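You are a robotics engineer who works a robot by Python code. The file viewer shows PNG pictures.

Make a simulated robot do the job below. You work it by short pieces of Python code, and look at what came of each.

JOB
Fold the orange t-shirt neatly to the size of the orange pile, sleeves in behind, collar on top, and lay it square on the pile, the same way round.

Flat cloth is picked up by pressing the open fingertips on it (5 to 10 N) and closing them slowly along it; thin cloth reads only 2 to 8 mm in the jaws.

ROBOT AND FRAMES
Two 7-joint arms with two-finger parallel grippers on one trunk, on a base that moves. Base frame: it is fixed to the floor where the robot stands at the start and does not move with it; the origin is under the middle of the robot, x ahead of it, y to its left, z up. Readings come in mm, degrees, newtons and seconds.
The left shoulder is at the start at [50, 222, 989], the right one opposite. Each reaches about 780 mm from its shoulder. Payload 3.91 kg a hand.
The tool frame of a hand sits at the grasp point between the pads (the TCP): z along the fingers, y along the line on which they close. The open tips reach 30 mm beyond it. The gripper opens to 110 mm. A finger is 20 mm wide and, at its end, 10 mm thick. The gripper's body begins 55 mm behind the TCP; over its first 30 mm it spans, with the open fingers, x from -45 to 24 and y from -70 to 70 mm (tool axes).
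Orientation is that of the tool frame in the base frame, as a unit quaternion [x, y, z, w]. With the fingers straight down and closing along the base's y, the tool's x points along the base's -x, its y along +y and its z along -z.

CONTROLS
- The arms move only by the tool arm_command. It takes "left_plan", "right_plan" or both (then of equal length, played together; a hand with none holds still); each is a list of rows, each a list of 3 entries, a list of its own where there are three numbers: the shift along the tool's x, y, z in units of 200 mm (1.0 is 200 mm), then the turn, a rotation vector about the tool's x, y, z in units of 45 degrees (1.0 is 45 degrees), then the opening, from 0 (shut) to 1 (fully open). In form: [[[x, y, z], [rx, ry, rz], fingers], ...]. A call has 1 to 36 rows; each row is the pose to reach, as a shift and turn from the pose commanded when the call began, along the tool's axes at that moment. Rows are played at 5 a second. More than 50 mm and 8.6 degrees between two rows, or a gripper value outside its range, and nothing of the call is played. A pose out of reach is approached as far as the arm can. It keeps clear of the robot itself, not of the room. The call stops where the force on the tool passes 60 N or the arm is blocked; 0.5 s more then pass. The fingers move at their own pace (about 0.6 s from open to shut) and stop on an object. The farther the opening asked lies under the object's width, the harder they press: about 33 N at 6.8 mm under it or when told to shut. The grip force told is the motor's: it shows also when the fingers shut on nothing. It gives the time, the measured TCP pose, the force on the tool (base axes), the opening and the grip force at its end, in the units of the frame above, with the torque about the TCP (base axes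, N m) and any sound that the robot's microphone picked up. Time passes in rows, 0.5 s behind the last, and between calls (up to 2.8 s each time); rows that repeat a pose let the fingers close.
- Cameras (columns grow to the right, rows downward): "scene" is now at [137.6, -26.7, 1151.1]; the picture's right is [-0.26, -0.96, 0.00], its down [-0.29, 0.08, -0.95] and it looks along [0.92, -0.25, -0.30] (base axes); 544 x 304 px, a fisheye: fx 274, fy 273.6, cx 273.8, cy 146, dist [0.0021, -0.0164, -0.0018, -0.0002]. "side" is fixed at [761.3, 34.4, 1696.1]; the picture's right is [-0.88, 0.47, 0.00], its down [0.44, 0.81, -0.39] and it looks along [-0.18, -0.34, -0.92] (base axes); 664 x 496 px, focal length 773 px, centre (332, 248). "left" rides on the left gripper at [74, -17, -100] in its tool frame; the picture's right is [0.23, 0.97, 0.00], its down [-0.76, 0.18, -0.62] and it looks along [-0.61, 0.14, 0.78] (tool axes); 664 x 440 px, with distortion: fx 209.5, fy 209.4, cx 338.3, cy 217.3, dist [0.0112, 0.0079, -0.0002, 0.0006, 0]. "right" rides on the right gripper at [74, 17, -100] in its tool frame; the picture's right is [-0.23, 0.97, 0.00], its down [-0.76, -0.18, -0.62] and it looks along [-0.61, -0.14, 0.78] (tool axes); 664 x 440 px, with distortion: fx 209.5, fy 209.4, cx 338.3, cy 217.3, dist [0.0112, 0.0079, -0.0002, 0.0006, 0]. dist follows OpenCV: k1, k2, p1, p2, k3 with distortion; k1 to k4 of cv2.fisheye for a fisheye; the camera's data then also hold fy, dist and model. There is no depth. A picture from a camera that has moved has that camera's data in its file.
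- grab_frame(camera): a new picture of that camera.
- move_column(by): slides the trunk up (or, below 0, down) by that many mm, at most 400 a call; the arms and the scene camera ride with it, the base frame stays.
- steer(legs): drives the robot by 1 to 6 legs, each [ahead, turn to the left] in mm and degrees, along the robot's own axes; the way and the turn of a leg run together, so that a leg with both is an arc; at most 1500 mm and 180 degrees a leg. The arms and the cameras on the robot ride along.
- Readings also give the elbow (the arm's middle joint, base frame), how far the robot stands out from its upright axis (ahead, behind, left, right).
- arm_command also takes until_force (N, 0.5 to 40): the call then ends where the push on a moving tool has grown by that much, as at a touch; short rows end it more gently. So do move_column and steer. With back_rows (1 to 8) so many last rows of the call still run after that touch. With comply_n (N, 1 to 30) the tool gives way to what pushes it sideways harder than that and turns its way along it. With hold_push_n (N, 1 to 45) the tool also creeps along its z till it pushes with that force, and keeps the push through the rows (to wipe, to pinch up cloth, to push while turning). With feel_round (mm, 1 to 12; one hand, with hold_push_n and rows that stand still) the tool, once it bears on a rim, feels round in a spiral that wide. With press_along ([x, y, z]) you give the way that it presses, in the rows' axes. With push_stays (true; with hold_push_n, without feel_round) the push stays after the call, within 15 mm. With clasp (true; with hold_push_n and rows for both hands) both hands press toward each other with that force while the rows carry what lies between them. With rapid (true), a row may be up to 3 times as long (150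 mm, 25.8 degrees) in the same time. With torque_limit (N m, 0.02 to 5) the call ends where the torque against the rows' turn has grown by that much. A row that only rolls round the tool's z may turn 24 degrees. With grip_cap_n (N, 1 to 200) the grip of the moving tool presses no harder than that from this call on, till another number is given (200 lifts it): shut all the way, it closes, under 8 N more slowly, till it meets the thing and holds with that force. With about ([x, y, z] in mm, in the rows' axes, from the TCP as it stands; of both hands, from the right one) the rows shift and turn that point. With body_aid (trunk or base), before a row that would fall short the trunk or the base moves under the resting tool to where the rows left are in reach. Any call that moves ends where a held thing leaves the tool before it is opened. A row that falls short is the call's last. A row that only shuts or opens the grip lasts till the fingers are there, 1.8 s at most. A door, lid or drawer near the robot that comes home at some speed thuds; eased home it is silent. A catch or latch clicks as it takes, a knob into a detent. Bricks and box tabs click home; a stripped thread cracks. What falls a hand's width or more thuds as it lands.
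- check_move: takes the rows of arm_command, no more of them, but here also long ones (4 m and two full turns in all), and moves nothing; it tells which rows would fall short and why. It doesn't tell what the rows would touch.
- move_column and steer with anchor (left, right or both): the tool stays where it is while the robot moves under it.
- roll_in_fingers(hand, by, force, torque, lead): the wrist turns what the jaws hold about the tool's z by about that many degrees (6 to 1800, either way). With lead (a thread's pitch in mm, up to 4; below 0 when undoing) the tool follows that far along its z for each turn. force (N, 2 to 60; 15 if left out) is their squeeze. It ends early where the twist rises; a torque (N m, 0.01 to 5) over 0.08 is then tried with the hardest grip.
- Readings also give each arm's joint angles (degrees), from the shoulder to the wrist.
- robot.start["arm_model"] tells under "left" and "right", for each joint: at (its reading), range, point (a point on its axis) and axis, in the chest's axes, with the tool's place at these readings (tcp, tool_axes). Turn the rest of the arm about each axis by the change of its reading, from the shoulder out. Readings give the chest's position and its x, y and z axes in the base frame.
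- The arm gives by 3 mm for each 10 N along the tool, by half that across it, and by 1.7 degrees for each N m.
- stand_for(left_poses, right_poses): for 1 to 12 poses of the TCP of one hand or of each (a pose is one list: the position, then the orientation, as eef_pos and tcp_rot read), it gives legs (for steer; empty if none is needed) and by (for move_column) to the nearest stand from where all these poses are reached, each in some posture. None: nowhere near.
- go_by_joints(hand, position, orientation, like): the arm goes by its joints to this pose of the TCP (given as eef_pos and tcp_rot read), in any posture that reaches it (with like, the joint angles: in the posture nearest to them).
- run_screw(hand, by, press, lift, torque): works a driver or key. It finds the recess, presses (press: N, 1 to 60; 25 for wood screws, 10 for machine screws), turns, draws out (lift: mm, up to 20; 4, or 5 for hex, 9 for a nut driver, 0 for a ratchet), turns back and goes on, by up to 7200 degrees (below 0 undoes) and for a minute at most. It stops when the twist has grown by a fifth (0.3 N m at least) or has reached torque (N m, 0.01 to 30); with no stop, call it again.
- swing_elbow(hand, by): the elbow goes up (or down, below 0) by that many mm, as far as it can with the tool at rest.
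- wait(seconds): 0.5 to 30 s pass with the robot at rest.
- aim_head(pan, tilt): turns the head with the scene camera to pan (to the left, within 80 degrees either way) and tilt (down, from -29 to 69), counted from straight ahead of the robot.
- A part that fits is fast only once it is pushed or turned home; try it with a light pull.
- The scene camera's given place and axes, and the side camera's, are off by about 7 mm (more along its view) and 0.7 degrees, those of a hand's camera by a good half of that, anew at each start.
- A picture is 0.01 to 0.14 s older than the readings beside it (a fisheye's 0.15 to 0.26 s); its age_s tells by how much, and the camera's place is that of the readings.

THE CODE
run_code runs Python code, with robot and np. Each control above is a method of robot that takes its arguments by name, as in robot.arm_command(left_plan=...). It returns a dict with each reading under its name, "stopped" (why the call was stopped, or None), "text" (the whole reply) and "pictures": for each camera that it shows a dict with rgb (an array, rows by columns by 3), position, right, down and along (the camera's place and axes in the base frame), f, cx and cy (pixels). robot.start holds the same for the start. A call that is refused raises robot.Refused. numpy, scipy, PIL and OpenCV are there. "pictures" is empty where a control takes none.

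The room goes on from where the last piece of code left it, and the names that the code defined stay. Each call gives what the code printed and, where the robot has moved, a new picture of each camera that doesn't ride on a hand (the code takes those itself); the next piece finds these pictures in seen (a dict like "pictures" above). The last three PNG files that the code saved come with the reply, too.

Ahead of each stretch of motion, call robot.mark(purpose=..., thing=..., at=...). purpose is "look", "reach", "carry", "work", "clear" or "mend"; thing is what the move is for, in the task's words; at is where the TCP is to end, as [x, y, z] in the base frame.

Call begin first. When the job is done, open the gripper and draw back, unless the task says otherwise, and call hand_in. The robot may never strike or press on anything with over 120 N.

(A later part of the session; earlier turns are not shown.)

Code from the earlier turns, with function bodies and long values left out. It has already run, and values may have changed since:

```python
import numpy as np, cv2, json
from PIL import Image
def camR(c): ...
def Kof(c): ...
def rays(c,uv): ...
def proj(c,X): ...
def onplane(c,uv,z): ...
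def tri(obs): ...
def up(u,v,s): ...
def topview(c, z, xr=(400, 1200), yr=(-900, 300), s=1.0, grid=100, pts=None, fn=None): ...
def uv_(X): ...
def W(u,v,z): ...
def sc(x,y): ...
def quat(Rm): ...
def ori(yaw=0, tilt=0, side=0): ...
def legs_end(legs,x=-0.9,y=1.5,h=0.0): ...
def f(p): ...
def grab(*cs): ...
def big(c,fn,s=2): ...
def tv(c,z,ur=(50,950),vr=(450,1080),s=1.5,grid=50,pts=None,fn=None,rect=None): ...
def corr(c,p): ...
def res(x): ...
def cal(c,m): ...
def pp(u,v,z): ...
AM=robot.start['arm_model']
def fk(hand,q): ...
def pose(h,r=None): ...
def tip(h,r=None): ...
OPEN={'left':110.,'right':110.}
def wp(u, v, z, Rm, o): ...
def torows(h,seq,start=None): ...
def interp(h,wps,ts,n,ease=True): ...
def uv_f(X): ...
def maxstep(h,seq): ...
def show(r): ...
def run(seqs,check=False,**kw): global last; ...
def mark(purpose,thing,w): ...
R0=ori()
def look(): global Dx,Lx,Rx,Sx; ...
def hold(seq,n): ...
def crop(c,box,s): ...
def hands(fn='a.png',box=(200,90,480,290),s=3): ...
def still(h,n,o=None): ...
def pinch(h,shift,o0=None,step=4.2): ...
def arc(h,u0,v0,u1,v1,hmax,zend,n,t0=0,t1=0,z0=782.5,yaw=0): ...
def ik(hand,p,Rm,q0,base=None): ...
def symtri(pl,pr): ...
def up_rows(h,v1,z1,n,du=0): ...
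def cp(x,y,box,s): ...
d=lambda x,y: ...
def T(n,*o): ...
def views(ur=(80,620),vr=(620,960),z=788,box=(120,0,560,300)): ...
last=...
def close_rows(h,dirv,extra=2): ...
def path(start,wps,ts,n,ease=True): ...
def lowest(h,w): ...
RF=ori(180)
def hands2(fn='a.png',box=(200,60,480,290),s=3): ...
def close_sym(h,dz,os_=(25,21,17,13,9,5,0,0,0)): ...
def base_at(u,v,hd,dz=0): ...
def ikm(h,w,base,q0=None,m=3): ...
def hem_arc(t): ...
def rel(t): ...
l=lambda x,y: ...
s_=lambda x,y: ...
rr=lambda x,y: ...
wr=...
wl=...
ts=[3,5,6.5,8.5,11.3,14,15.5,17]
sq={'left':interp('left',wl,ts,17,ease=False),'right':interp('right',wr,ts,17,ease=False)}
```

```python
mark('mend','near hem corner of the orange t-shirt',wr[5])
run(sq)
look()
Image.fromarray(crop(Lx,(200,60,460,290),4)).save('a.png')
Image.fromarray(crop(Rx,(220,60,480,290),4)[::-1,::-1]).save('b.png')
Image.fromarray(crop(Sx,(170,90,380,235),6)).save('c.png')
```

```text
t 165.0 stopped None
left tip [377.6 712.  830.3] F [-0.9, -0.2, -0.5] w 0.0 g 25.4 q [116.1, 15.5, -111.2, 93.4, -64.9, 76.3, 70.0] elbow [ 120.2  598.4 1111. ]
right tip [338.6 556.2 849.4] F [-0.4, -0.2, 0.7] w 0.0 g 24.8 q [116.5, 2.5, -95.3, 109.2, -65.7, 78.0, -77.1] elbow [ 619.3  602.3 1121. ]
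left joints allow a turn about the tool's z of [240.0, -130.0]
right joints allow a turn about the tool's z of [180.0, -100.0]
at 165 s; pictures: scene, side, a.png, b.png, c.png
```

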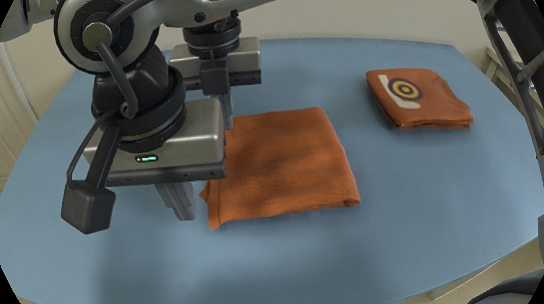

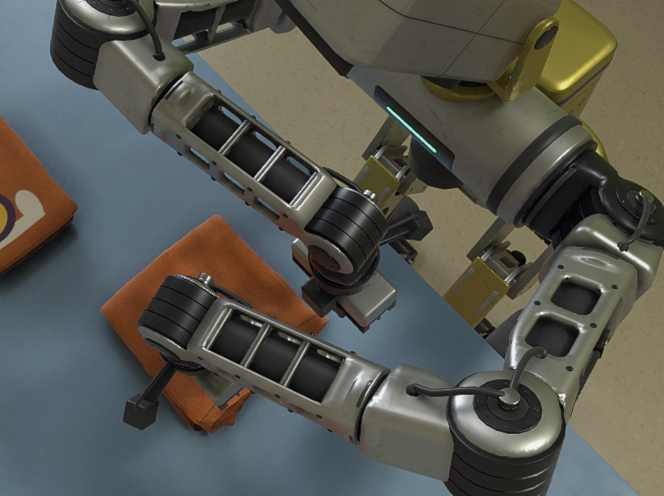

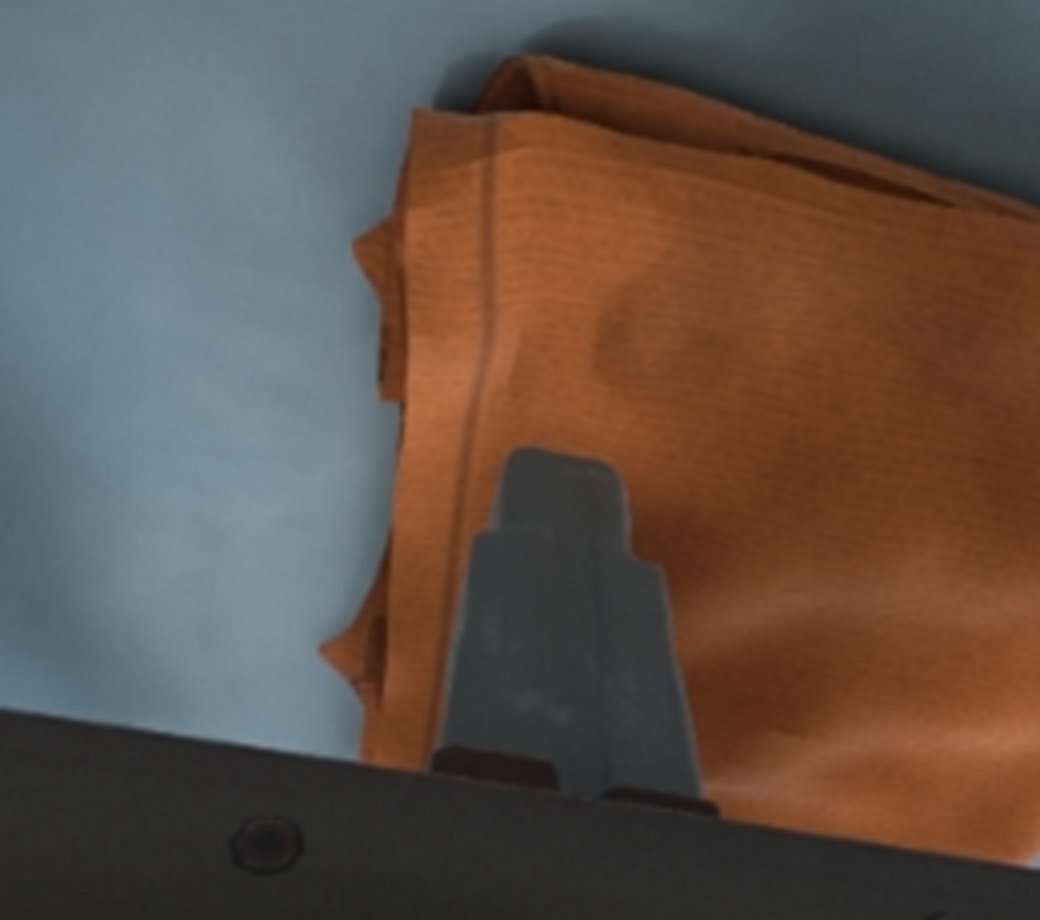

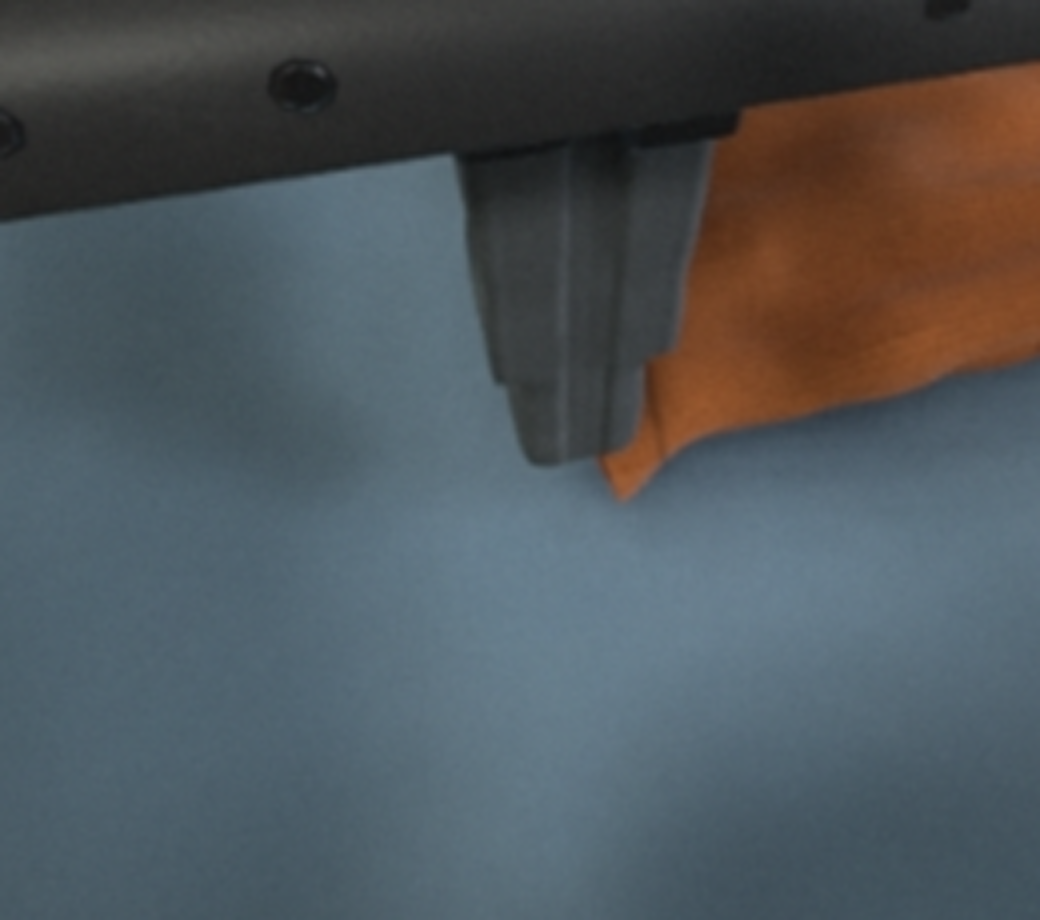

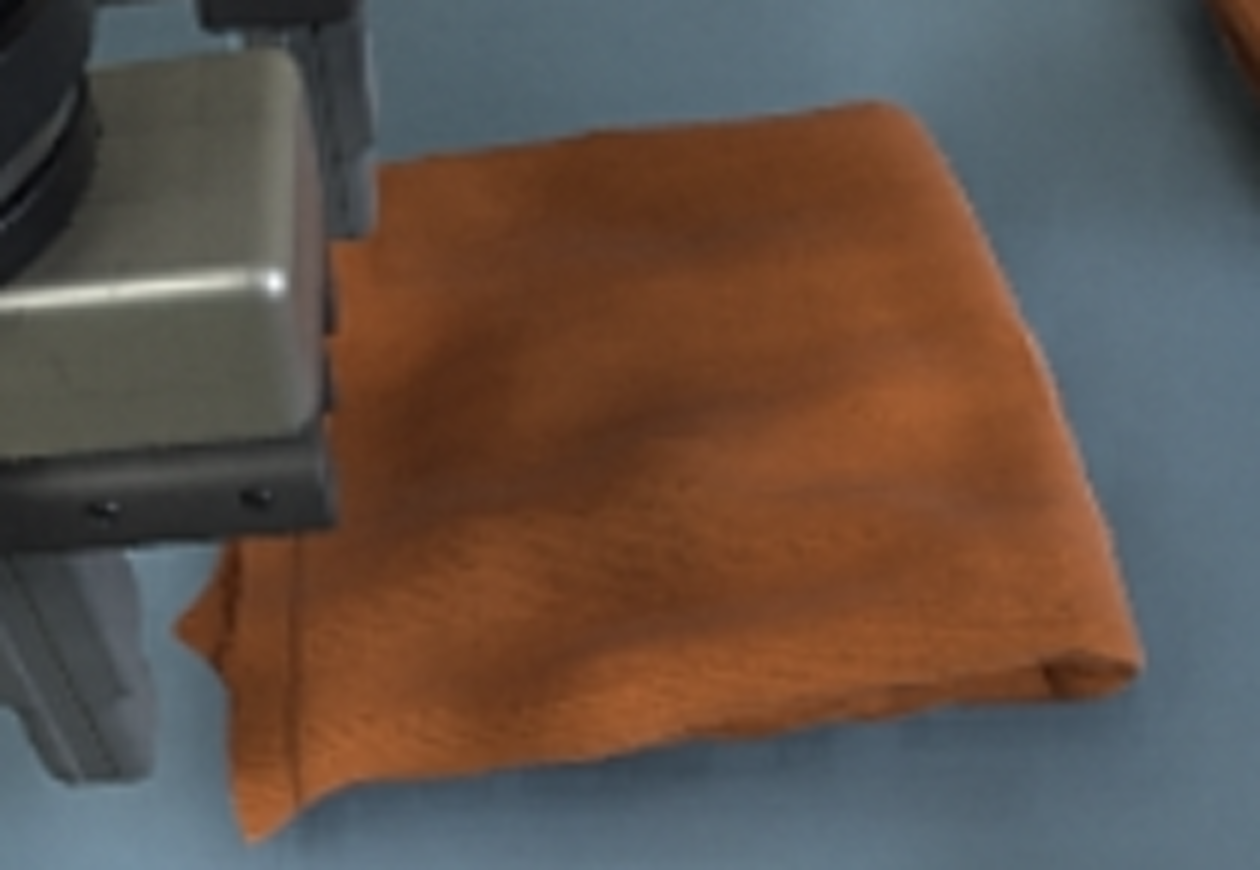

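```python
import inspect
look()
big(Dx,'a.png',2)
tv(Dx,803,ur=(280,920),vr=(500,940),s=2,grid=20,fn='b.png')
hands2('c.png',box=(120,0,560,330),s=2)
print(tip('left'),tip('right'),OPEN)
print(last['text'])
```

```text
[377.6 712.  830.3] [338.6 556.2 849.4] {'left': np.float64(0.0), 'right': np.float64(0.0)}
time: 165.0
left_eef_pos: [779.6, -204.8, 860.3]
left_tcp_rot: [0.993, 0.116, -0.001, -0.002]
left_wrist_force: [-0.9, -0.2, -0.5]
left_torque: [0.13, -0.17, 0.17]
left_width: 0.0
left_gripper_force: 25.4
left_joint angles: [116.1, 15.5, -111.2, 93.4, -64.9, 76.3, 70.0]
left_elbow: [610.0, 19.9, 1111.0]
right_eef_pos: [619.0, -202.4, 879.4]
right_tcp_rot: [-0.116, 0.993, 0.001, -0.001]
right_wrist_force: [-0.4, -0.2, 0.7]
right_torque: [0.08, -0.06, -0.35]
right_width: 0.0
right_gripper_force: 24.8
right_joint angles: [116.5, 2.5, -95.3, 109.2, -65.7, 78.0, -77.1]
right_elbow: [728.0, -465.0, 1121.0]
left joints allow a turn about the tool's z of: [240.0, -130.0]
right joints allow a turn about the tool's z of: [180.0, -100.0]
trunk travel left (down, up): [-231.0, 251.0]
robot x, y, heading: [369.0, -328.6, 13.4]
stands out: [530.0, 290.0, 350.0, 290.0]
chest position: [369.6, -328.8, 989.2]
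chest axes: [[0.9728, 0.2316, -0.0001], [-0.2316, 0.9728, -0.0001], [0.0001, 0.0001, 1.0]]
head pan, tilt: [-6.0, 46.0]
at 165 s; pictures: a.png, b.png, c.png
```

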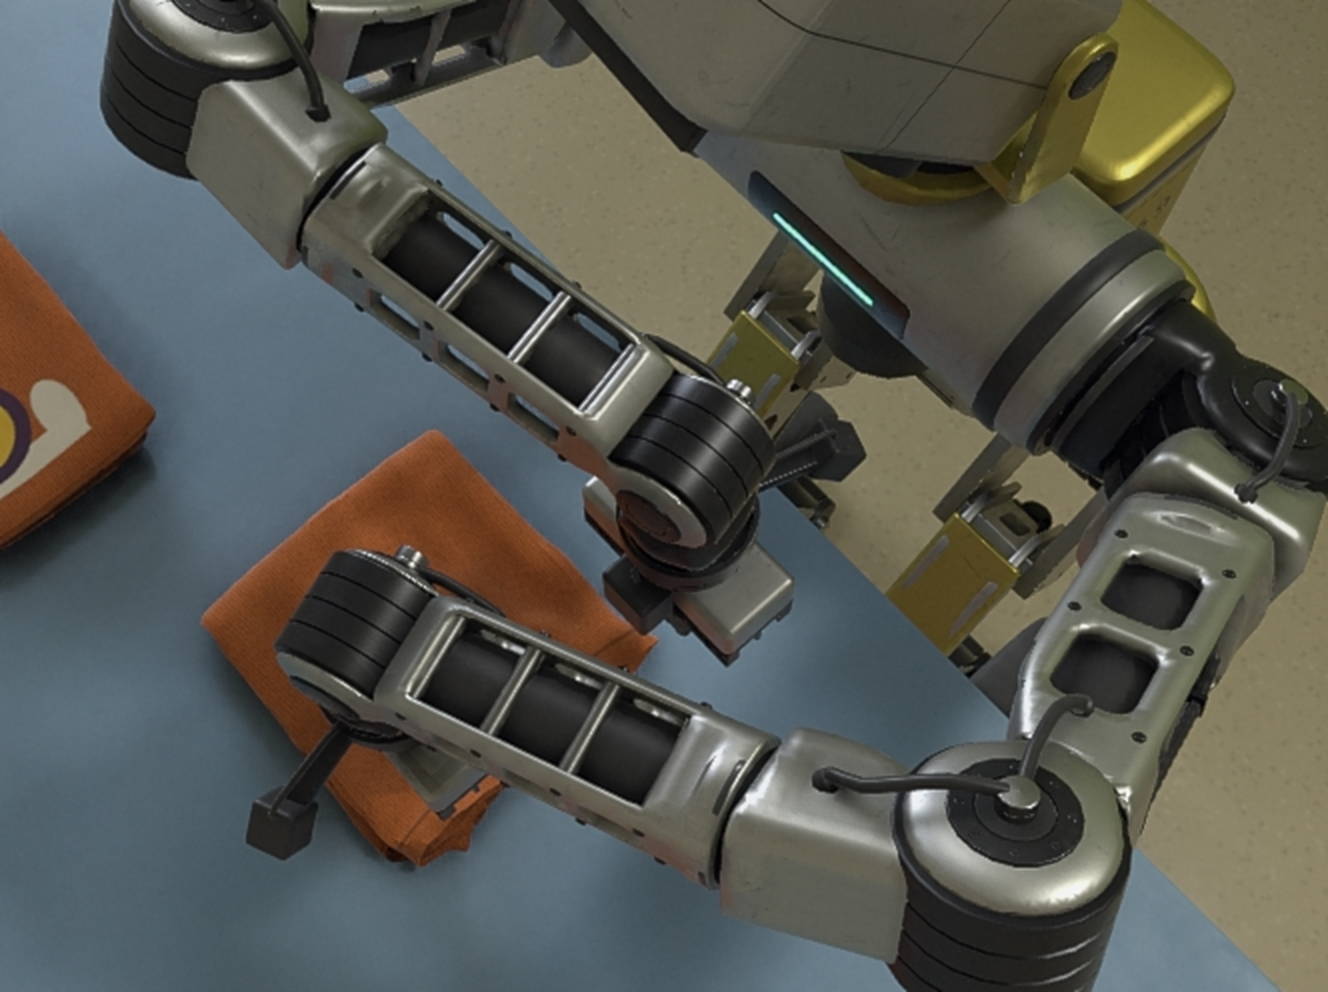

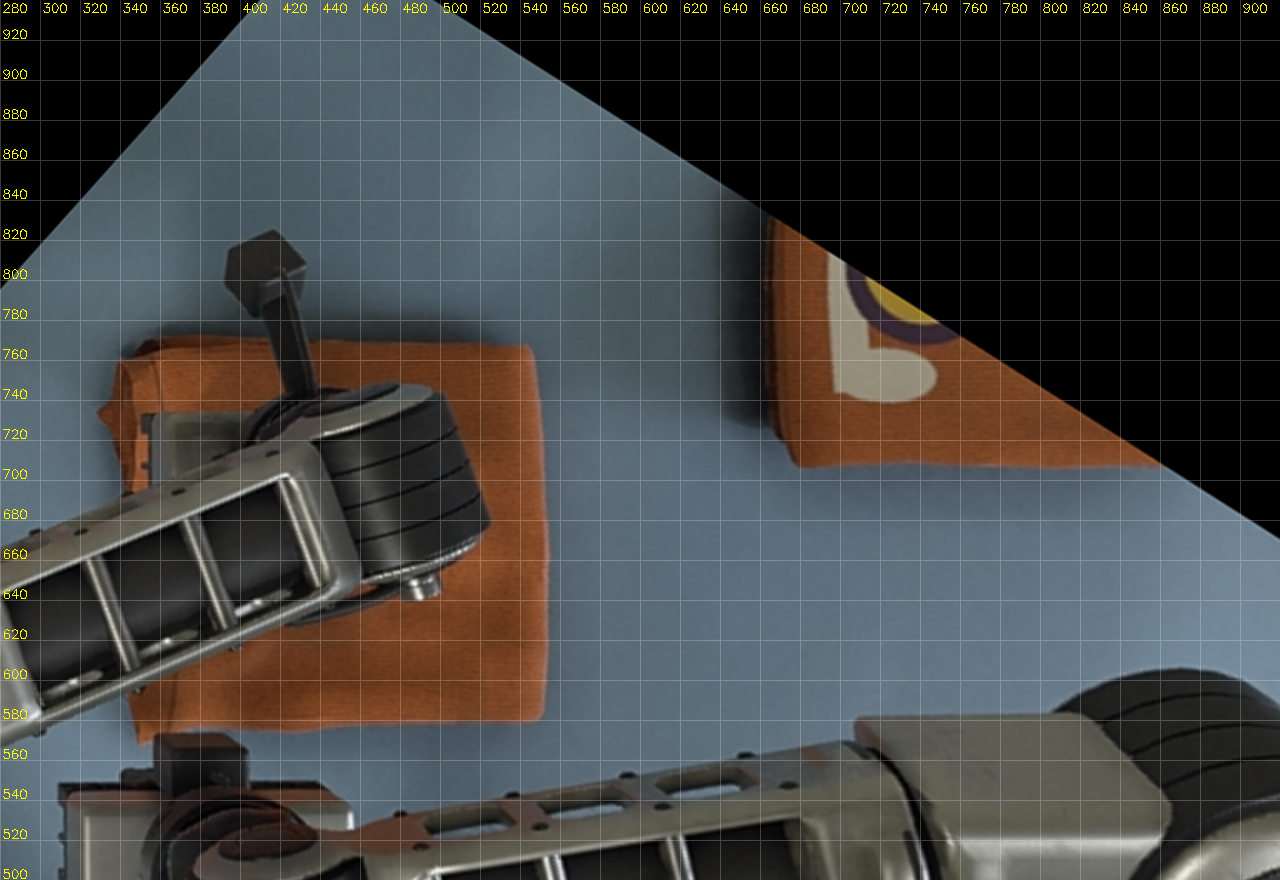

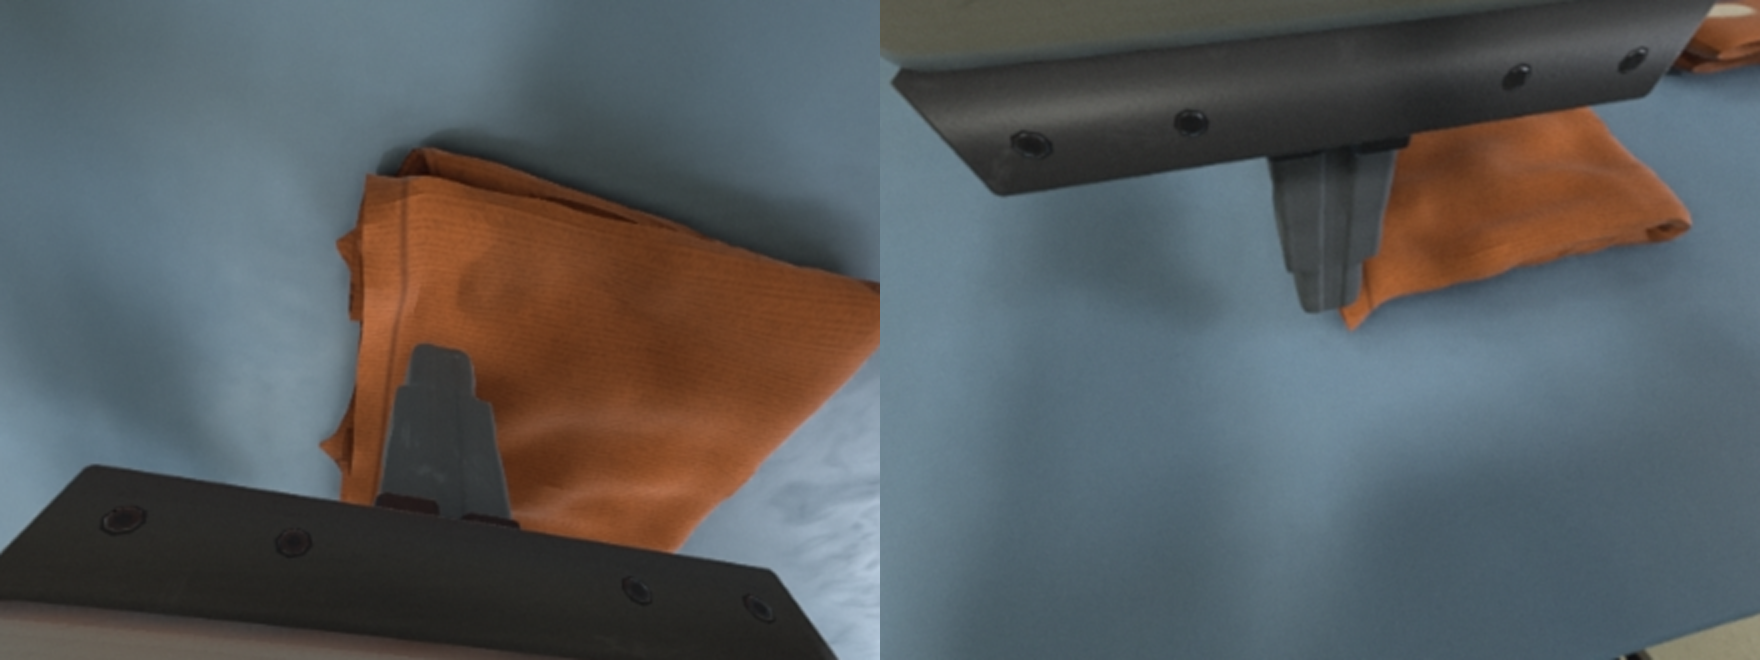

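```python
import time
def keyposes(tf,tn,s1=-15,s3=30,s4=55):
    L=[wp(538,742,786,ori(180,tf,s1),40),wp(600,760,1060,ori(180,tf,5),0),wp(860,865,1035,ori(180,tf,s3),0),wp(790,865,930,ori(180,tf,(s3+s4)/2),0),wp(692,865,835,ori(180,tf,s4),0),wp(645,865,865,ori(180,tf,s4),24)]
    R=[wp(542,606,786,ori(0,tn,s1),40),wp(600,624,1060,ori(0,tn,5),0),wp(860,729,1035,ori(0,tn,s3),0),wp(790,729,930,ori(0,tn,(s3+s4)/2),0),wp(692,729,835,ori(0,tn,s4),0),wp(645,729,865,ori(0,tn,s4),24)]
    return L,R
def segd(a,b,c,d):
    t=np.linspace(0,1,12)[:,None];P=a+(b-a)*t;Q=c+(d-c)*t
    return np.min(np.linalg.norm(P[:,None]-Q[None],axis=2))
def evalbase(b,L,R,verbose=False):
    ql=qr=None;el=[];er=[];dd=[]
    for wl,wr in zip(L,R):
        ql,e1,pl=ikm('left',wl,b,ql);qr,e2,pr=ikm('right',wr,b,qr)
        el.append(e1);er.append(e2)
        dd.append(round(min(segd(pl[1],pl[2],pr[1],pr[2]),segd(pl[1],pl[2],pr[2],uv_f(wr[0])))))
        if verbose: print(' L',np.round(ql),e1,np.round(pl[1:]).tolist(),'\n R',np.round(qr),e2,np.round(pr[1:]).tolist(),dd[-1])
    return el,er,dd
t0=time.time()
L,R=keyposes(10,20)
for hd in (-15,-30,-45):
    vmax=430-166*np.sin(np.radians(-hd))-60*np.cos(np.radians(hd))
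    for u in (410,470,530):
        print(hd,u,round(vmax),*evalbase(base_at(u,min(vmax,322),hd),L,R))
print(time.time()-t0)
big(Sx,'a.png',2)
print(AM['left']['range'],AM['right']['range'])
```

```text
-15 410 329 [0.0, 0.0, 105.0, 14.1, 0.0, 0.0] [8.4, 0.0, 0.0, 0.0, 0.0, 0.0] [157, 153, 170, 146, 165, 165]
-15 470 329 [0.0, 0.0, 66.0, 0.0, 0.0, 0.0] [0.0, 0.0, 0.0, 0.0, 0.0, 0.0] [166, 157, 148, 156, 165, 164]
-15 530 329 [0.0, 0.0, 31.6, 0.0, 0.0, 0.0] [0.0, 0.0, 0.0, 0.0, 0.0, 0.0] [166, 159, 137, 161, 161, 158]
-30 410 295 [0.0, 0.0, 67.9, 0.0, 0.0, 0.0] [0.0, 0.0, 3.3, 0.0, 0.0, 0.0] [166, 161, 141, 150, 150, 152]
-30 470 295 [0.0, 0.0, 34.9, 0.0, 0.0, 0.0] [0.0, 0.0, 0.0, 0.0, 0.0, 0.0] [166, 163, 139, 146, 133, 134]
-30 530 295 [0.0, 0.0, 4.8, 0.0, 0.0, 0.0] [0.0, 0.0, 0.0, 0.0, 7.6, 36.3] [166, 163, 140, 164, 170, 189]
-45 410 270 [0.0, 0.0, 36.8, 0.0, 0.0, 0.0] [0.0, 0.0, 35.3, 0.0, 4.4, 27.9] [166, 164, 146, 141, 129, 150]
-45 470 270 [0.0, 0.0, 5.7, 0.0, 0.0, 0.0] [0.0, 0.0, 18.8, 0.0, 34.9, 61.9] [166, 164, 147, 164, 194, 208]
-45 530 270 [0.0, 0.0, 0.0, 0.0, 0.0, 0.0] [0.0, 0.0, 4.5, 2.2, 69.4, 98.6] [166, 163, 159, 168, 211, 217]
4.105764150619507
[[-66.0, 170.0], [-23.0, 147.0], [-147.0, 147.0], [2.0, 144.0], [-164.0, 164.0], [-115.0, 115.0], [-172.0, 172.0]] [[-66.0, 170.0], [-23.0, 147.0], [-147.0, 147.0], [2.0, 144.0], [-164.0, 164.0], [-115.0, 115.0], [-172.0, 172.0]]
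at 165 s; pictures: a.png
```

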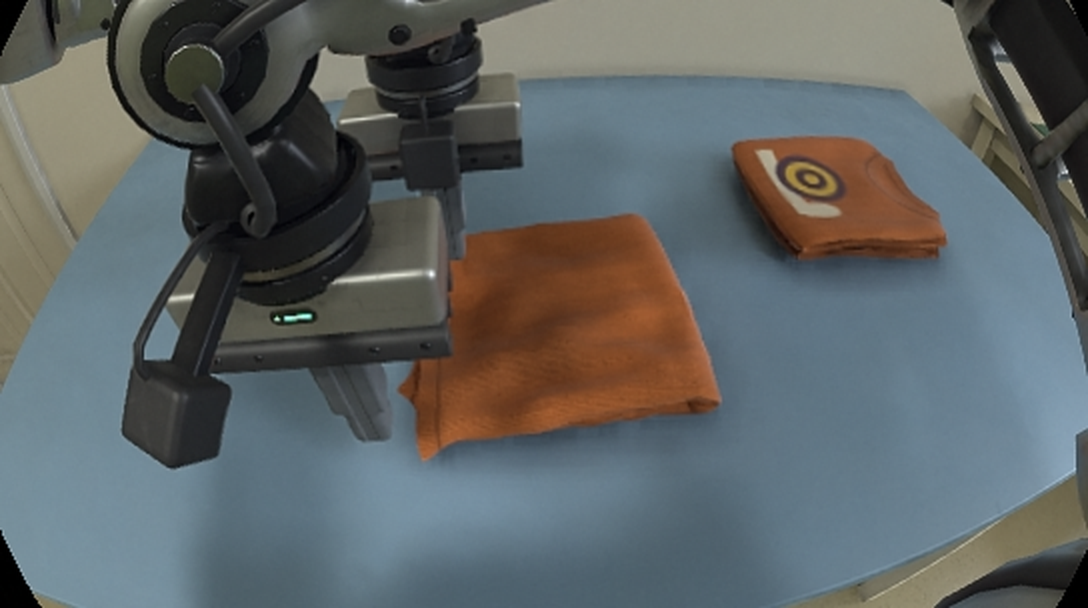

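```python
def keyposes(tf,tn,s1=-15,s3=35,s4=55):
    L=[wp(538,742,786,ori(180,tf,s1),40),wp(600,760,1060,ori(180,tf,5),0),wp(875,865,1050,ori(180,tf,s3),0),wp(790,865,930,ori(180,tf,(s3+s4)/2),0),wp(692,865,835,ori(180,tf,s4),0),wp(655,865,860,ori(180,tf,s4),24)]
    R=[wp(542,606,786,ori(0,tn,s1),40),wp(600,624,1060,ori(0,tn,5),0),wp(875,729,1050,ori(0,tn,s3),0),wp(790,729,930,ori(0,tn,(s3+s4)/2),0),wp(692,729,835,ori(0,tn,s4),0),wp(655,729,860,ori(0,tn,s4),24)]
    return L,R
t0=time.time()
for tf,tn in ((10,10),(10,20)):
  L,R=keyposes(tf,tn)
  for dz in (0,70):
    for hd in (0,-12,-24):
        vmax=min(315,425-166*np.sin(np.radians(-hd))-60*np.cos(np.radians(hd)))
        for u in (520,570,620):
            el,er,dd=evalbase(base_at(u,vmax,hd,dz),L,R)
            print((tf,tn),dz,hd,u,round(vmax),el,er,min(dd),'OK' if max(el+er)<1 else '')
print(time.time()-t0)
```

```text
(10, 10) 0 0 520 315 [0.0, 0.0, 96.4, 5.1, 0.0, 0.0] [0.0, 0.0, 0.0, 0.0, 0.0, 0.0] 102 
(10, 10) 0 0 570 315 [0.0, 0.0, 65.1, 0.0, 0.0, 0.0] [0.0, 0.0, 0.0, 0.0, 0.0, 0.0] 107 
(10, 10) 0 0 620 315 [0.0, 0.0, 37.3, 0.0, 0.0, 0.0] [0.0, 0.0, 0.0, 0.0, 0.0, 0.2] 101 
(10, 10) 0 -12 520 315 [0.0, 0.0, 50.6, 0.0, 0.0, 0.0] [0.0, 0.0, 0.0, 0.0, 0.0, 0.0] 113 
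(10, 10) 0 -12 570 315 [0.0, 0.0, 24.5, 0.0, 0.0, 0.0] [0.0, 0.0, 0.0, 0.0, 0.0, 8.7] 106 
(10, 10) 0 -12 620 315 [0.0, 0.0, 2.4, 0.0, 0.0, 0.0] [0.0, 0.0, 0.0, 0.0, 17.3, 39.8] 104 
(10, 10) 0 -24 520 303 [0.0, 0.0, 23.0, 0.0, 0.0, 0.0] [0.0, 0.0, 0.0, 0.0, 0.0, 19.9] 111 
(10, 10) 0 -24 570 303 [0.0, 0.0, 0.0, 0.0, 0.0, 0.0] [0.0, 0.0, 0.0, 0.0, 28.6, 51.0] 110 
(10, 10) 0 -24 620 303 [0.0, 0.0, 0.0, 0.0, 0.0, 0.0] [0.0, 0.0, 0.0, 0.0, 60.2, 83.8] 121 
(10, 10) 70 0 520 315 [0.0, 0.0, 85.4, 0.5, 0.0, 0.0] [0.0, 0.0, 0.0, 0.0, 0.0, 0.0] 103 
(10, 10) 70 0 570 315 [0.0, 0.0, 52.4, 0.0, 0.0, 0.0] [0.0, 0.0, 0.0, 0.0, 0.0, 0.0] 106 
(10, 10) 70 0 620 315 [0.0, 0.0, 22.8, 0.0, 0.0, 0.0] [0.0, 0.0, 0.0, 0.0, 0.0, 0.3] 100 
(10, 10) 70 -12 520 315 [0.0, 0.0, 35.9, 0.0, 0.0, 0.0] [0.0, 0.0, 0.0, 0.0, 0.0, 0.0] 113 
(10, 10) 70 -12 570 315 [0.0, 0.0, 7.3, 0.0, 0.0, 0.0] [0.0, 0.0, 0.0, 0.0, 0.0, 10.6] 106 
(10, 10) 70 -12 620 315 [0.0, 0.0, 0.0, 0.0, 0.0, 0.0] [0.0, 0.0, 0.0, 0.0, 19.2, 41.6] 115 
(10, 10) 70 -24 520 303 [0.0, 0.0, 5.8, 0.0, 0.0, 0.0] [0.0, 0.0, 0.0, 0.0, 0.4, 21.9] 111 
(10, 10) 70 -24 570 303 [0.0, 0.0, 0.0, 0.0, 0.0, 0.0] [0.0, 0.0, 0.0, 0.0, 30.3, 52.9] 122 
(10, 10) 70 -24 620 303 [0.0, 0.0, 0.0, 0.0, 0.0, 0.0] [0.0, 0.0, 0.0, 0.0, 61.5, 85.3] 126 
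(10, 20) 0 0 520 315 [0.0, 0.0, 96.4, 5.1, 0.0, 0.0] [9.0, 0.0, 0.0, 0.0, 0.0, 0.0] 134 
(10, 20) 0 0 570 315 [0.0, 0.0, 65.1, 0.0, 0.0, 0.0] [0.0, 0.0, 0.0, 0.0, 0.0, 0.0] 140 
(10, 20) 0 0 620 315 [0.0, 0.0, 37.3, 0.0, 0.0, 0.0] [0.0, 0.0, 0.0, 0.0, 0.0, 0.0] 133 
(10, 20) 0 -12 520 315 [0.0, 0.0, 50.6, 0.0, 0.0, 0.0] [0.0, 0.0, 0.0, 0.0, 0.0, 0.0] 143 
(10, 20) 0 -12 570 315 [0.0, 0.0, 24.5, 0.0, 0.0, 0.0] [0.0, 0.0, 0.0, 0.0, 0.0, 0.0] 135 
(10, 20) 0 -12 620 315 [0.0, 0.0, 2.4, 0.0, 0.0, 0.0] [0.0, 0.0, 0.0, 0.0, 5.9, 27.8] 132 
(10, 20) 0 -24 520 303 [0.0, 0.0, 23.0, 0.0, 0.0, 0.0] [0.0, 0.0, 0.0, 0.0, 0.0, 3.0] 140 
(10, 20) 0 -24 570 303 [0.0, 0.0, 0.0, 0.0, 0.0, 0.0] [0.0, 0.0, 0.0, 0.0, 12.5, 34.9] 140 
(10, 20) 0 -24 620 303 [0.0, 0.0, 0.0, 0.0, 0.0, 0.0] [0.0, 0.0, 0.0, 0.0, 44.6, 68.3] 153 
(10, 20) 70 0 520 315 [0.0, 0.0, 85.4, 0.5, 0.0, 0.0] [0.0, 0.0, 0.0, 0.0, 0.0, 0.0] 136 
(10, 20) 70 0 570 315 [0.0, 0.0, 52.4, 0.0, 0.0, 0.0] [0.0, 0.0, 0.0, 0.0, 0.0, 0.0] 140 
(10, 20) 70 0 620 315 [0.0, 0.0, 22.8, 0.0, 0.0, 0.0] [0.0, 0.0, 0.0, 0.0, 0.0, 0.0] 133 
(10, 20) 70 -12 520 315 [0.0, 0.0, 35.9, 0.0, 0.0, 0.0] [0.0, 0.0, 0.0, 0.0, 0.0, 0.0] 145 
(10, 20) 70 -12 570 315 [0.0, 0.0, 7.3, 0.0, 0.0, 0.0] [0.0, 0.0, 0.0, 0.0, 0.0, 0.5] 136 
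(10, 20) 70 -12 620 315 [0.0, 0.0, 0.0, 0.0, 0.0, 0.0] [0.0, 0.0, 0.0, 0.0, 9.4, 31.3] 148 
(10, 20) 70 -24 520 303 [0.0, 0.0, 5.8, 0.0, 0.0, 0.0] [0.0, 0.0, 0.0, 0.0, 0.0, 6.4] 142 
(10, 20) 70 -24 570 303 [0.0, 0.0, 0.0, 0.0, 0.0, 0.0] [0.0, 0.0, 0.0, 0.0, 15.0, 37.6] 155 
(10, 20) 70 -24 620 303 [0.0, 0.0, 0.0, 0.0, 0.0, 0.0] [0.0, 0.0, 0.0, 0.0, 46.1, 70.1] 159 
14.115172386169434
at 165 s; pictures: none, as the robot has not moved
```

```python
def keyposes(tf,tn,s1=-15,s3=50,s4=50,u3=860,z3=1030):
    L=[wp(538,742,786,ori(180,tf,s1),40),wp(600,760,1050,ori(180,tf,15),0),wp(u3,865,z3,ori(180,tf,s3),0),wp(790,865,930,ori(180,tf,(s3+s4)/2),0),wp(692,865,835,ori(180,tf,s4),0),wp(650,865,865,ori(180,tf,s4),24)]
    R=[wp(542,606,786,ori(0,tn,s1),40),wp(600,624,1050,ori(0,tn,15),0),wp(u3,729,z3,ori(0,tn,s3),0),wp(790,729,930,ori(0,tn,(s3+s4)/2),0),wp(692,729,835,ori(0,tn,s4),0),wp(650,729,865,ori(0,tn,s4),24)]
    return L,R
t0=time.time()
for tf,tn,s in ((10,15,50),(15,20,50),(10,15,60)):
  L,R=keyposes(tf,tn,s3=s,s4=s)
  for hd in (-20,-28,-36):
        vmax=min(315,428-166*np.sin(np.radians(-hd))-60*np.cos(np.radians(hd)))
        for u in (400,430,460):
            el,er,dd=evalbase(base_at(u,vmax,hd,0),L,R)
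            print((tf,tn,s),hd,u,round(vmax),el,er,min(dd),'OK' if max(el+er)<1 else '')
print(time.time()-t0)
```

```text
(10, 15, 50) -20 400 315 [0.0, 0.0, 51.1, 0.0, 0.0, 0.0] [0.0, 0.0, 0.0, 0.0, 0.0, 0.0] 132 
(10, 15, 50) -20 430 315 [0.0, 0.0, 32.7, 0.0, 0.0, 0.0] [0.0, 0.0, 0.0, 0.0, 0.0, 0.0] 127 
(10, 15, 50) -20 460 315 [0.0, 0.0, 15.8, 0.0, 0.0, 0.0] [0.0, 0.0, 0.0, 0.0, 0.0, 0.0] 127 
(10, 15, 50) -28 400 297 [0.0, 0.0, 35.4, 0.0, 0.0, 0.0] [0.0, 0.0, 0.0, 0.0, 0.0, 0.0] 128 
(10, 15, 50) -28 430 297 [0.0, 0.0, 18.1, 0.0, 0.0, 0.0] [0.0, 0.0, 0.0, 0.0, 0.0, 0.0] 128 
(10, 15, 50) -28 460 297 [0.0, 0.0, 1.7, 0.0, 0.0, 0.0] [0.0, 0.0, 0.0, 0.0, 0.0, 0.0] 129 
(10, 15, 50) -36 400 282 [0.0, 0.0, 18.8, 0.0, 0.0, 0.0] [0.0, 0.0, 0.9, 0.0, 0.0, 0.0] 129 
(10, 15, 50) -36 430 282 [0.0, 0.0, 2.2, 0.0, 0.0, 0.0] [0.0, 0.0, 0.0, 0.0, 0.0, 0.0] 130 
(10, 15, 50) -36 460 282 [0.0, 0.0, 0.0, 0.0, 0.0, 0.0] [0.0, 0.0, 0.0, 0.0, 0.0, 16.0] 140 
(15, 20, 50) -20 400 315 [0.0, 0.0, 45.6, 0.0, 0.0, 0.0] [0.0, 0.0, 0.0, 0.0, 0.0, 0.0] 136 
(15, 20, 50) -20 430 315 [0.0, 0.0, 25.3, 0.0, 0.0, 0.0] [0.0, 0.0, 0.0, 0.0, 0.0, 0.0] 131 
(15, 20, 50) -20 460 315 [0.0, 0.0, 7.8, 0.0, 0.0, 0.0] [0.0, 0.0, 0.0, 0.0, 0.0, 0.0] 131 
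(15, 20, 50) -28 400 297 [0.0, 0.0, 28.3, 0.0, 0.0, 0.0] [0.0, 0.0, 0.0, 0.0, 0.0, 0.0] 130 
(15, 20, 50) -28 430 297 [0.0, 0.0, 10.4, 0.0, 0.0, 0.0] [0.0, 0.0, 0.0, 0.0, 0.0, 0.0] 131 
(15, 20, 50) -28 460 297 [0.0, 0.0, 0.0, 0.0, 0.0, 0.0] [0.0, 0.0, 0.0, 0.0, 0.0, 0.0] 138 OK
(15, 20, 50) -36 400 282 [0.0, 0.0, 11.4, 0.0, 0.0, 0.0] [0.0, 0.0, 0.0, 0.0, 0.0, 0.0] 132 
(15, 20, 50) -36 430 282 [0.0, 0.0, 0.0, 0.0, 0.0, 0.0] [0.0, 0.0, 0.0, 0.0, 0.0, 0.0] 139 OK
(15, 20, 50) -36 460 282 [0.0, 0.0, 0.0, 0.0, 0.0, 0.0] [0.0, 0.0, 0.0, 0.0, 0.0, 5.0] 144 
(10, 15, 60) -20 400 315 [0.0, 0.0, 32.7, 0.0, 0.0, 0.0] [0.0, 0.0, 0.0, 0.0, 0.0, 0.0] 125 
(10, 15, 60) -20 430 315 [0.0, 0.0, 14.5, 0.0, 0.0, 0.0] [0.0, 0.0, 0.0, 0.0, 0.0, 0.0] 127 
(10, 15, 60) -20 460 315 [0.0, 0.0, 0.0, 0.0, 0.0, 0.0] [0.0, 0.0, 0.0, 0.0, 0.0, 0.0] 131 OK
(10, 15, 60) -28 400 297 [0.0, 0.0, 17.0, 0.0, 0.0, 0.0] [0.0, 0.0, 0.0, 0.0, 0.0, 0.0] 128 
(10, 15, 60) -28 430 297 [0.0, 0.0, 0.0, 0.0, 0.0, 0.0] [0.0, 0.0, 0.0, 0.0, 0.0, 0.0] 130 OK
(10, 15, 60) -28 460 297 [0.0, 0.0, 0.0, 0.0, 0.0, 0.0] [0.0, 0.0, 0.0, 0.0, 0.0, 2.8] 140 
(10, 15, 60) -36 400 282 [0.0, 0.0, 0.1, 0.0, 0.0, 0.0] [0.0, 0.0, 0.0, 0.0, 0.0, 0.0] 130 OK
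(10, 15, 60) -36 430 282 [0.0, 0.0, 0.0, 0.0, 0.0, 0.0] [0.0, 0.0, 0.0, 0.0, 0.0, 15.1] 142 
(10, 15, 60) -36 460 282 [0.0, 0.0, 0.0, 0.0, 0.0, 0.0] [0.0, 0.0, 0.0, 0.0, 8.8, 32.8] 146 
12.532853841781616
at 165 s; pictures: none, as the robot has not moved
```

```python
for hd,u,v in ((-29,406.5,293.5),(-33,406,286)):
    L,R=keyposes(12,16,s1=-12,s3=60,s4=60,u3=850,z3=1020)
    print(hd,evalbase(base_at(u,v,hd,0),L,R,verbose=(hd==-33)))
    L,R=keyposes(12,16,s1=-12,s3=55,s4=55,u3=860,z3=1030)
    print(hd,evalbase(base_at(u,v,hd,0),L,R))
    print(hd,'+40',evalbase(base_at(u,v,hd,40),L,R))
for w,h in ((wp(692,865,835,ori(180,12,60),0),'left'),(wp(692,729,835,ori(0,16,60),0),'right')): print(lowest(h,w))
# how the lower body would stand after the turn, drawn in the side picture
im=cv2.resize(Dx['rgb'],None,fx=2,fy=2,interpolation=cv2.INTER_CUBIC)
for z,col in ((780,(0,255,0)),):
    p=proj(Dx,[W(u,437,z) for u in (100,700)])*2
    cv2.line(im,tuple(p[0].astype(int)),tuple(p[1].astype(int)),col,1)
Image.fromarray(im[0:800,600:1328]).resize((1092,1200)).save('a.png')
```

```text
-29 ([0.0, 0.0, 0.8, 0.0, 0.0, 0.0], [0.0, 0.0, 0.0, 0.0, 0.0, 0.0], [146, 146, 127, 144, 146, 146])
-29 ([0.0, 0.0, 17.7, 0.0, 0.0, 0.0], [0.0, 0.0, 0.0, 0.0, 0.0, 0.0], [146, 146, 125, 139, 140, 141])
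-29 +40 ([0.0, 0.0, 10.2, 0.0, 0.0, 0.0], [0.0, 0.0, 0.0, 0.0, 0.0, 0.0], [146, 146, 127, 143, 145, 145])
 L [ 115.   21. -120.   97.  -78.   82.  100.] 0.0 [[313.0, 718.0, 1098.0], [583.0, 696.0, 996.0]] 
 R [ 107.   16. -105.  117.  -90.   56. -110.] 0.0 [[826.0, 406.0, 1071.0], [586.0, 545.0, 993.0]] 146
 L [129.  25. -97.  78. -68.  92.  88.] 0.0 [[272.0, 690.0, 1163.0], [544.0, 714.0, 1258.0]] 
 R [ 131.    8.  -85.   88.  -71.  102. -134.] 0.0 [[759.0, 381.0, 1187.0], [545.0, 563.0, 1254.0]] 146
 L [104.   1. -89.  32. -69.  43.  67.] 0.0 [[418.0, 682.0, 1062.0], [664.0, 819.0, 1128.0]] 
 R [ 127.    7. -119.   77. -109.   90. -160.] 0.0 [[767.0, 400.0, 1162.0], [667.0, 668.0, 1126.0]] 135
 L [100.  20. -99.  65. -79.  29.  83.] 0.0 [[328.0, 732.0, 1036.0], [604.0, 819.0, 1038.0]] 
 R [ 119.    1. -119.   83. -112.   94. -145.] 0.0 [[752.0, 436.0, 1127.0], [607.0, 668.0, 1036.0]] 145
 L [  94.   40. -104.   86.  -95.   18.   93.] 0.0 [[232.0, 747.0, 1000.0], [506.0, 819.0, 942.0]] 
 R [ 103.  -12. -114.   79. -121.  105. -134.] 0.0 [[707.0, 486.0, 1045.0], [509.0, 668.0, 941.0]] 146
 L [  97.   48. -103.   94.  -90.   21.   88.] 0.0 [[188.0, 741.0, 1011.0], [464.0, 819.0, 972.0]] 
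 R [ 105.  -17. -109.   76. -118.  109. -136.] 0.0 [[679.0, 492.0, 1056.0], [467.0, 668.0, 971.0]] 146
-33 ([0.0, 0.0, 0.0, 0.0, 0.0, 0.0], [0.0, 0.0, 0.0, 0.0, 0.0, 0.0], [146, 146, 135, 145, 146, 146])
-33 ([0.0, 0.0, 9.6, 0.0, 0.0, 0.0], [0.0, 0.0, 0.0, 0.0, 0.0, 0.0], [146, 146, 127, 143, 144, 144])
-33 +40 ([0.0, 0.0, 1.9, 0.0, 0.0, 0.0], [0.0, 0.0, 0.0, 0.0, 0.0, 0.0], [146, 146, 127, 144, 146, 145])
(array([592., 803., 810.]), array([560., 910., 867.]))
(array([592., 679., 810.]), array([593., 622., 848.]))
at 165 s; pictures: a.png
```

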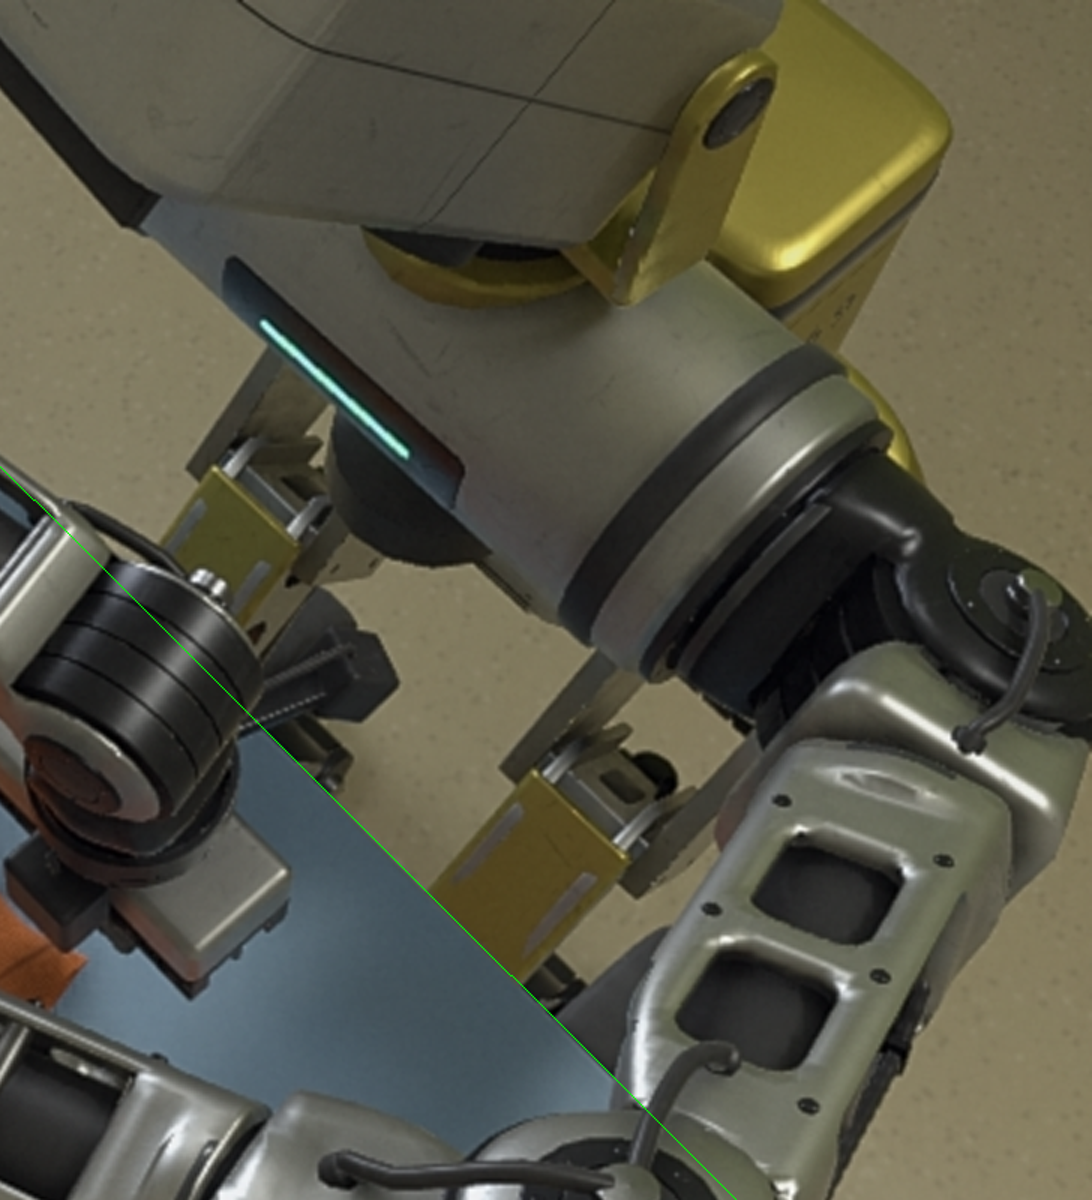

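```python
TF,TN=12,16
mark('reach','fold edge of the folded orange t-shirt',wp(536,742,830,ori(180,TF,-12),42))
r=robot.steer(legs=[[0,-32]]);last=r
print(r['text'])
print(tip('left'),tip('right'))
look();big(Dx,'a.png',2);big(Sx,'b.png',2);hands2('c.png',box=(60,0,600,400),s=1.7)
```

```text
time: 170.8
left_eef_pos: [795.8, -370.4, 860.3]
left_tcp_rot: [0.997, -0.078, -0.002, -0.002]
left_wrist_force: [-0.1, 0.1, -0.8]
left_torque: [0.1, -0.12, 0.1]
left_width: 0.0
left_gripper_force: 25.8
left_joint angles: [116.1, 15.4, -111.2, 93.4, -64.9, 76.3, 70.0]
left_elbow: [725.0, -98.0, 1111.0]
right_eef_pos: [648.1, -306.8, 879.3]
right_tcp_rot: [0.078, 0.997, 0.001, -0.001]
right_wrist_force: [-0.4, 0.9, 1.1]
right_torque: [-0.04, -0.08, -0.26]
right_width: 0.0
right_gripper_force: 24.6
right_joint angles: [116.5, 2.5, -95.3, 109.2, -65.7, 78.0, -77.1]
right_elbow: [650.0, -591.0, 1121.0]
trunk travel left (down, up): [-231.0, 251.0]
robot x, y, heading: [370.6, -329.4, -8.8]
stands out: [530.0, 290.0, 350.0, 290.0]
chest position: [369.5, -328.9, 989.3]
chest axes: [[0.9878, -0.1558, 0.0], [0.1558, 0.9878, 0.0], [0.0, 0.0, 1.0]]
head pan, tilt: [-6.0, 46.0]
stops so far: 1
stopped in leg 1: the robot was blocked (the scanner: something stands in the base's way); the commanded pose is now the measured one
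[542.5 689.8 830.3] [446.9 560.7 849.3]
at 171 s; pictures: scene, side, a.png, b.png, c.png
```

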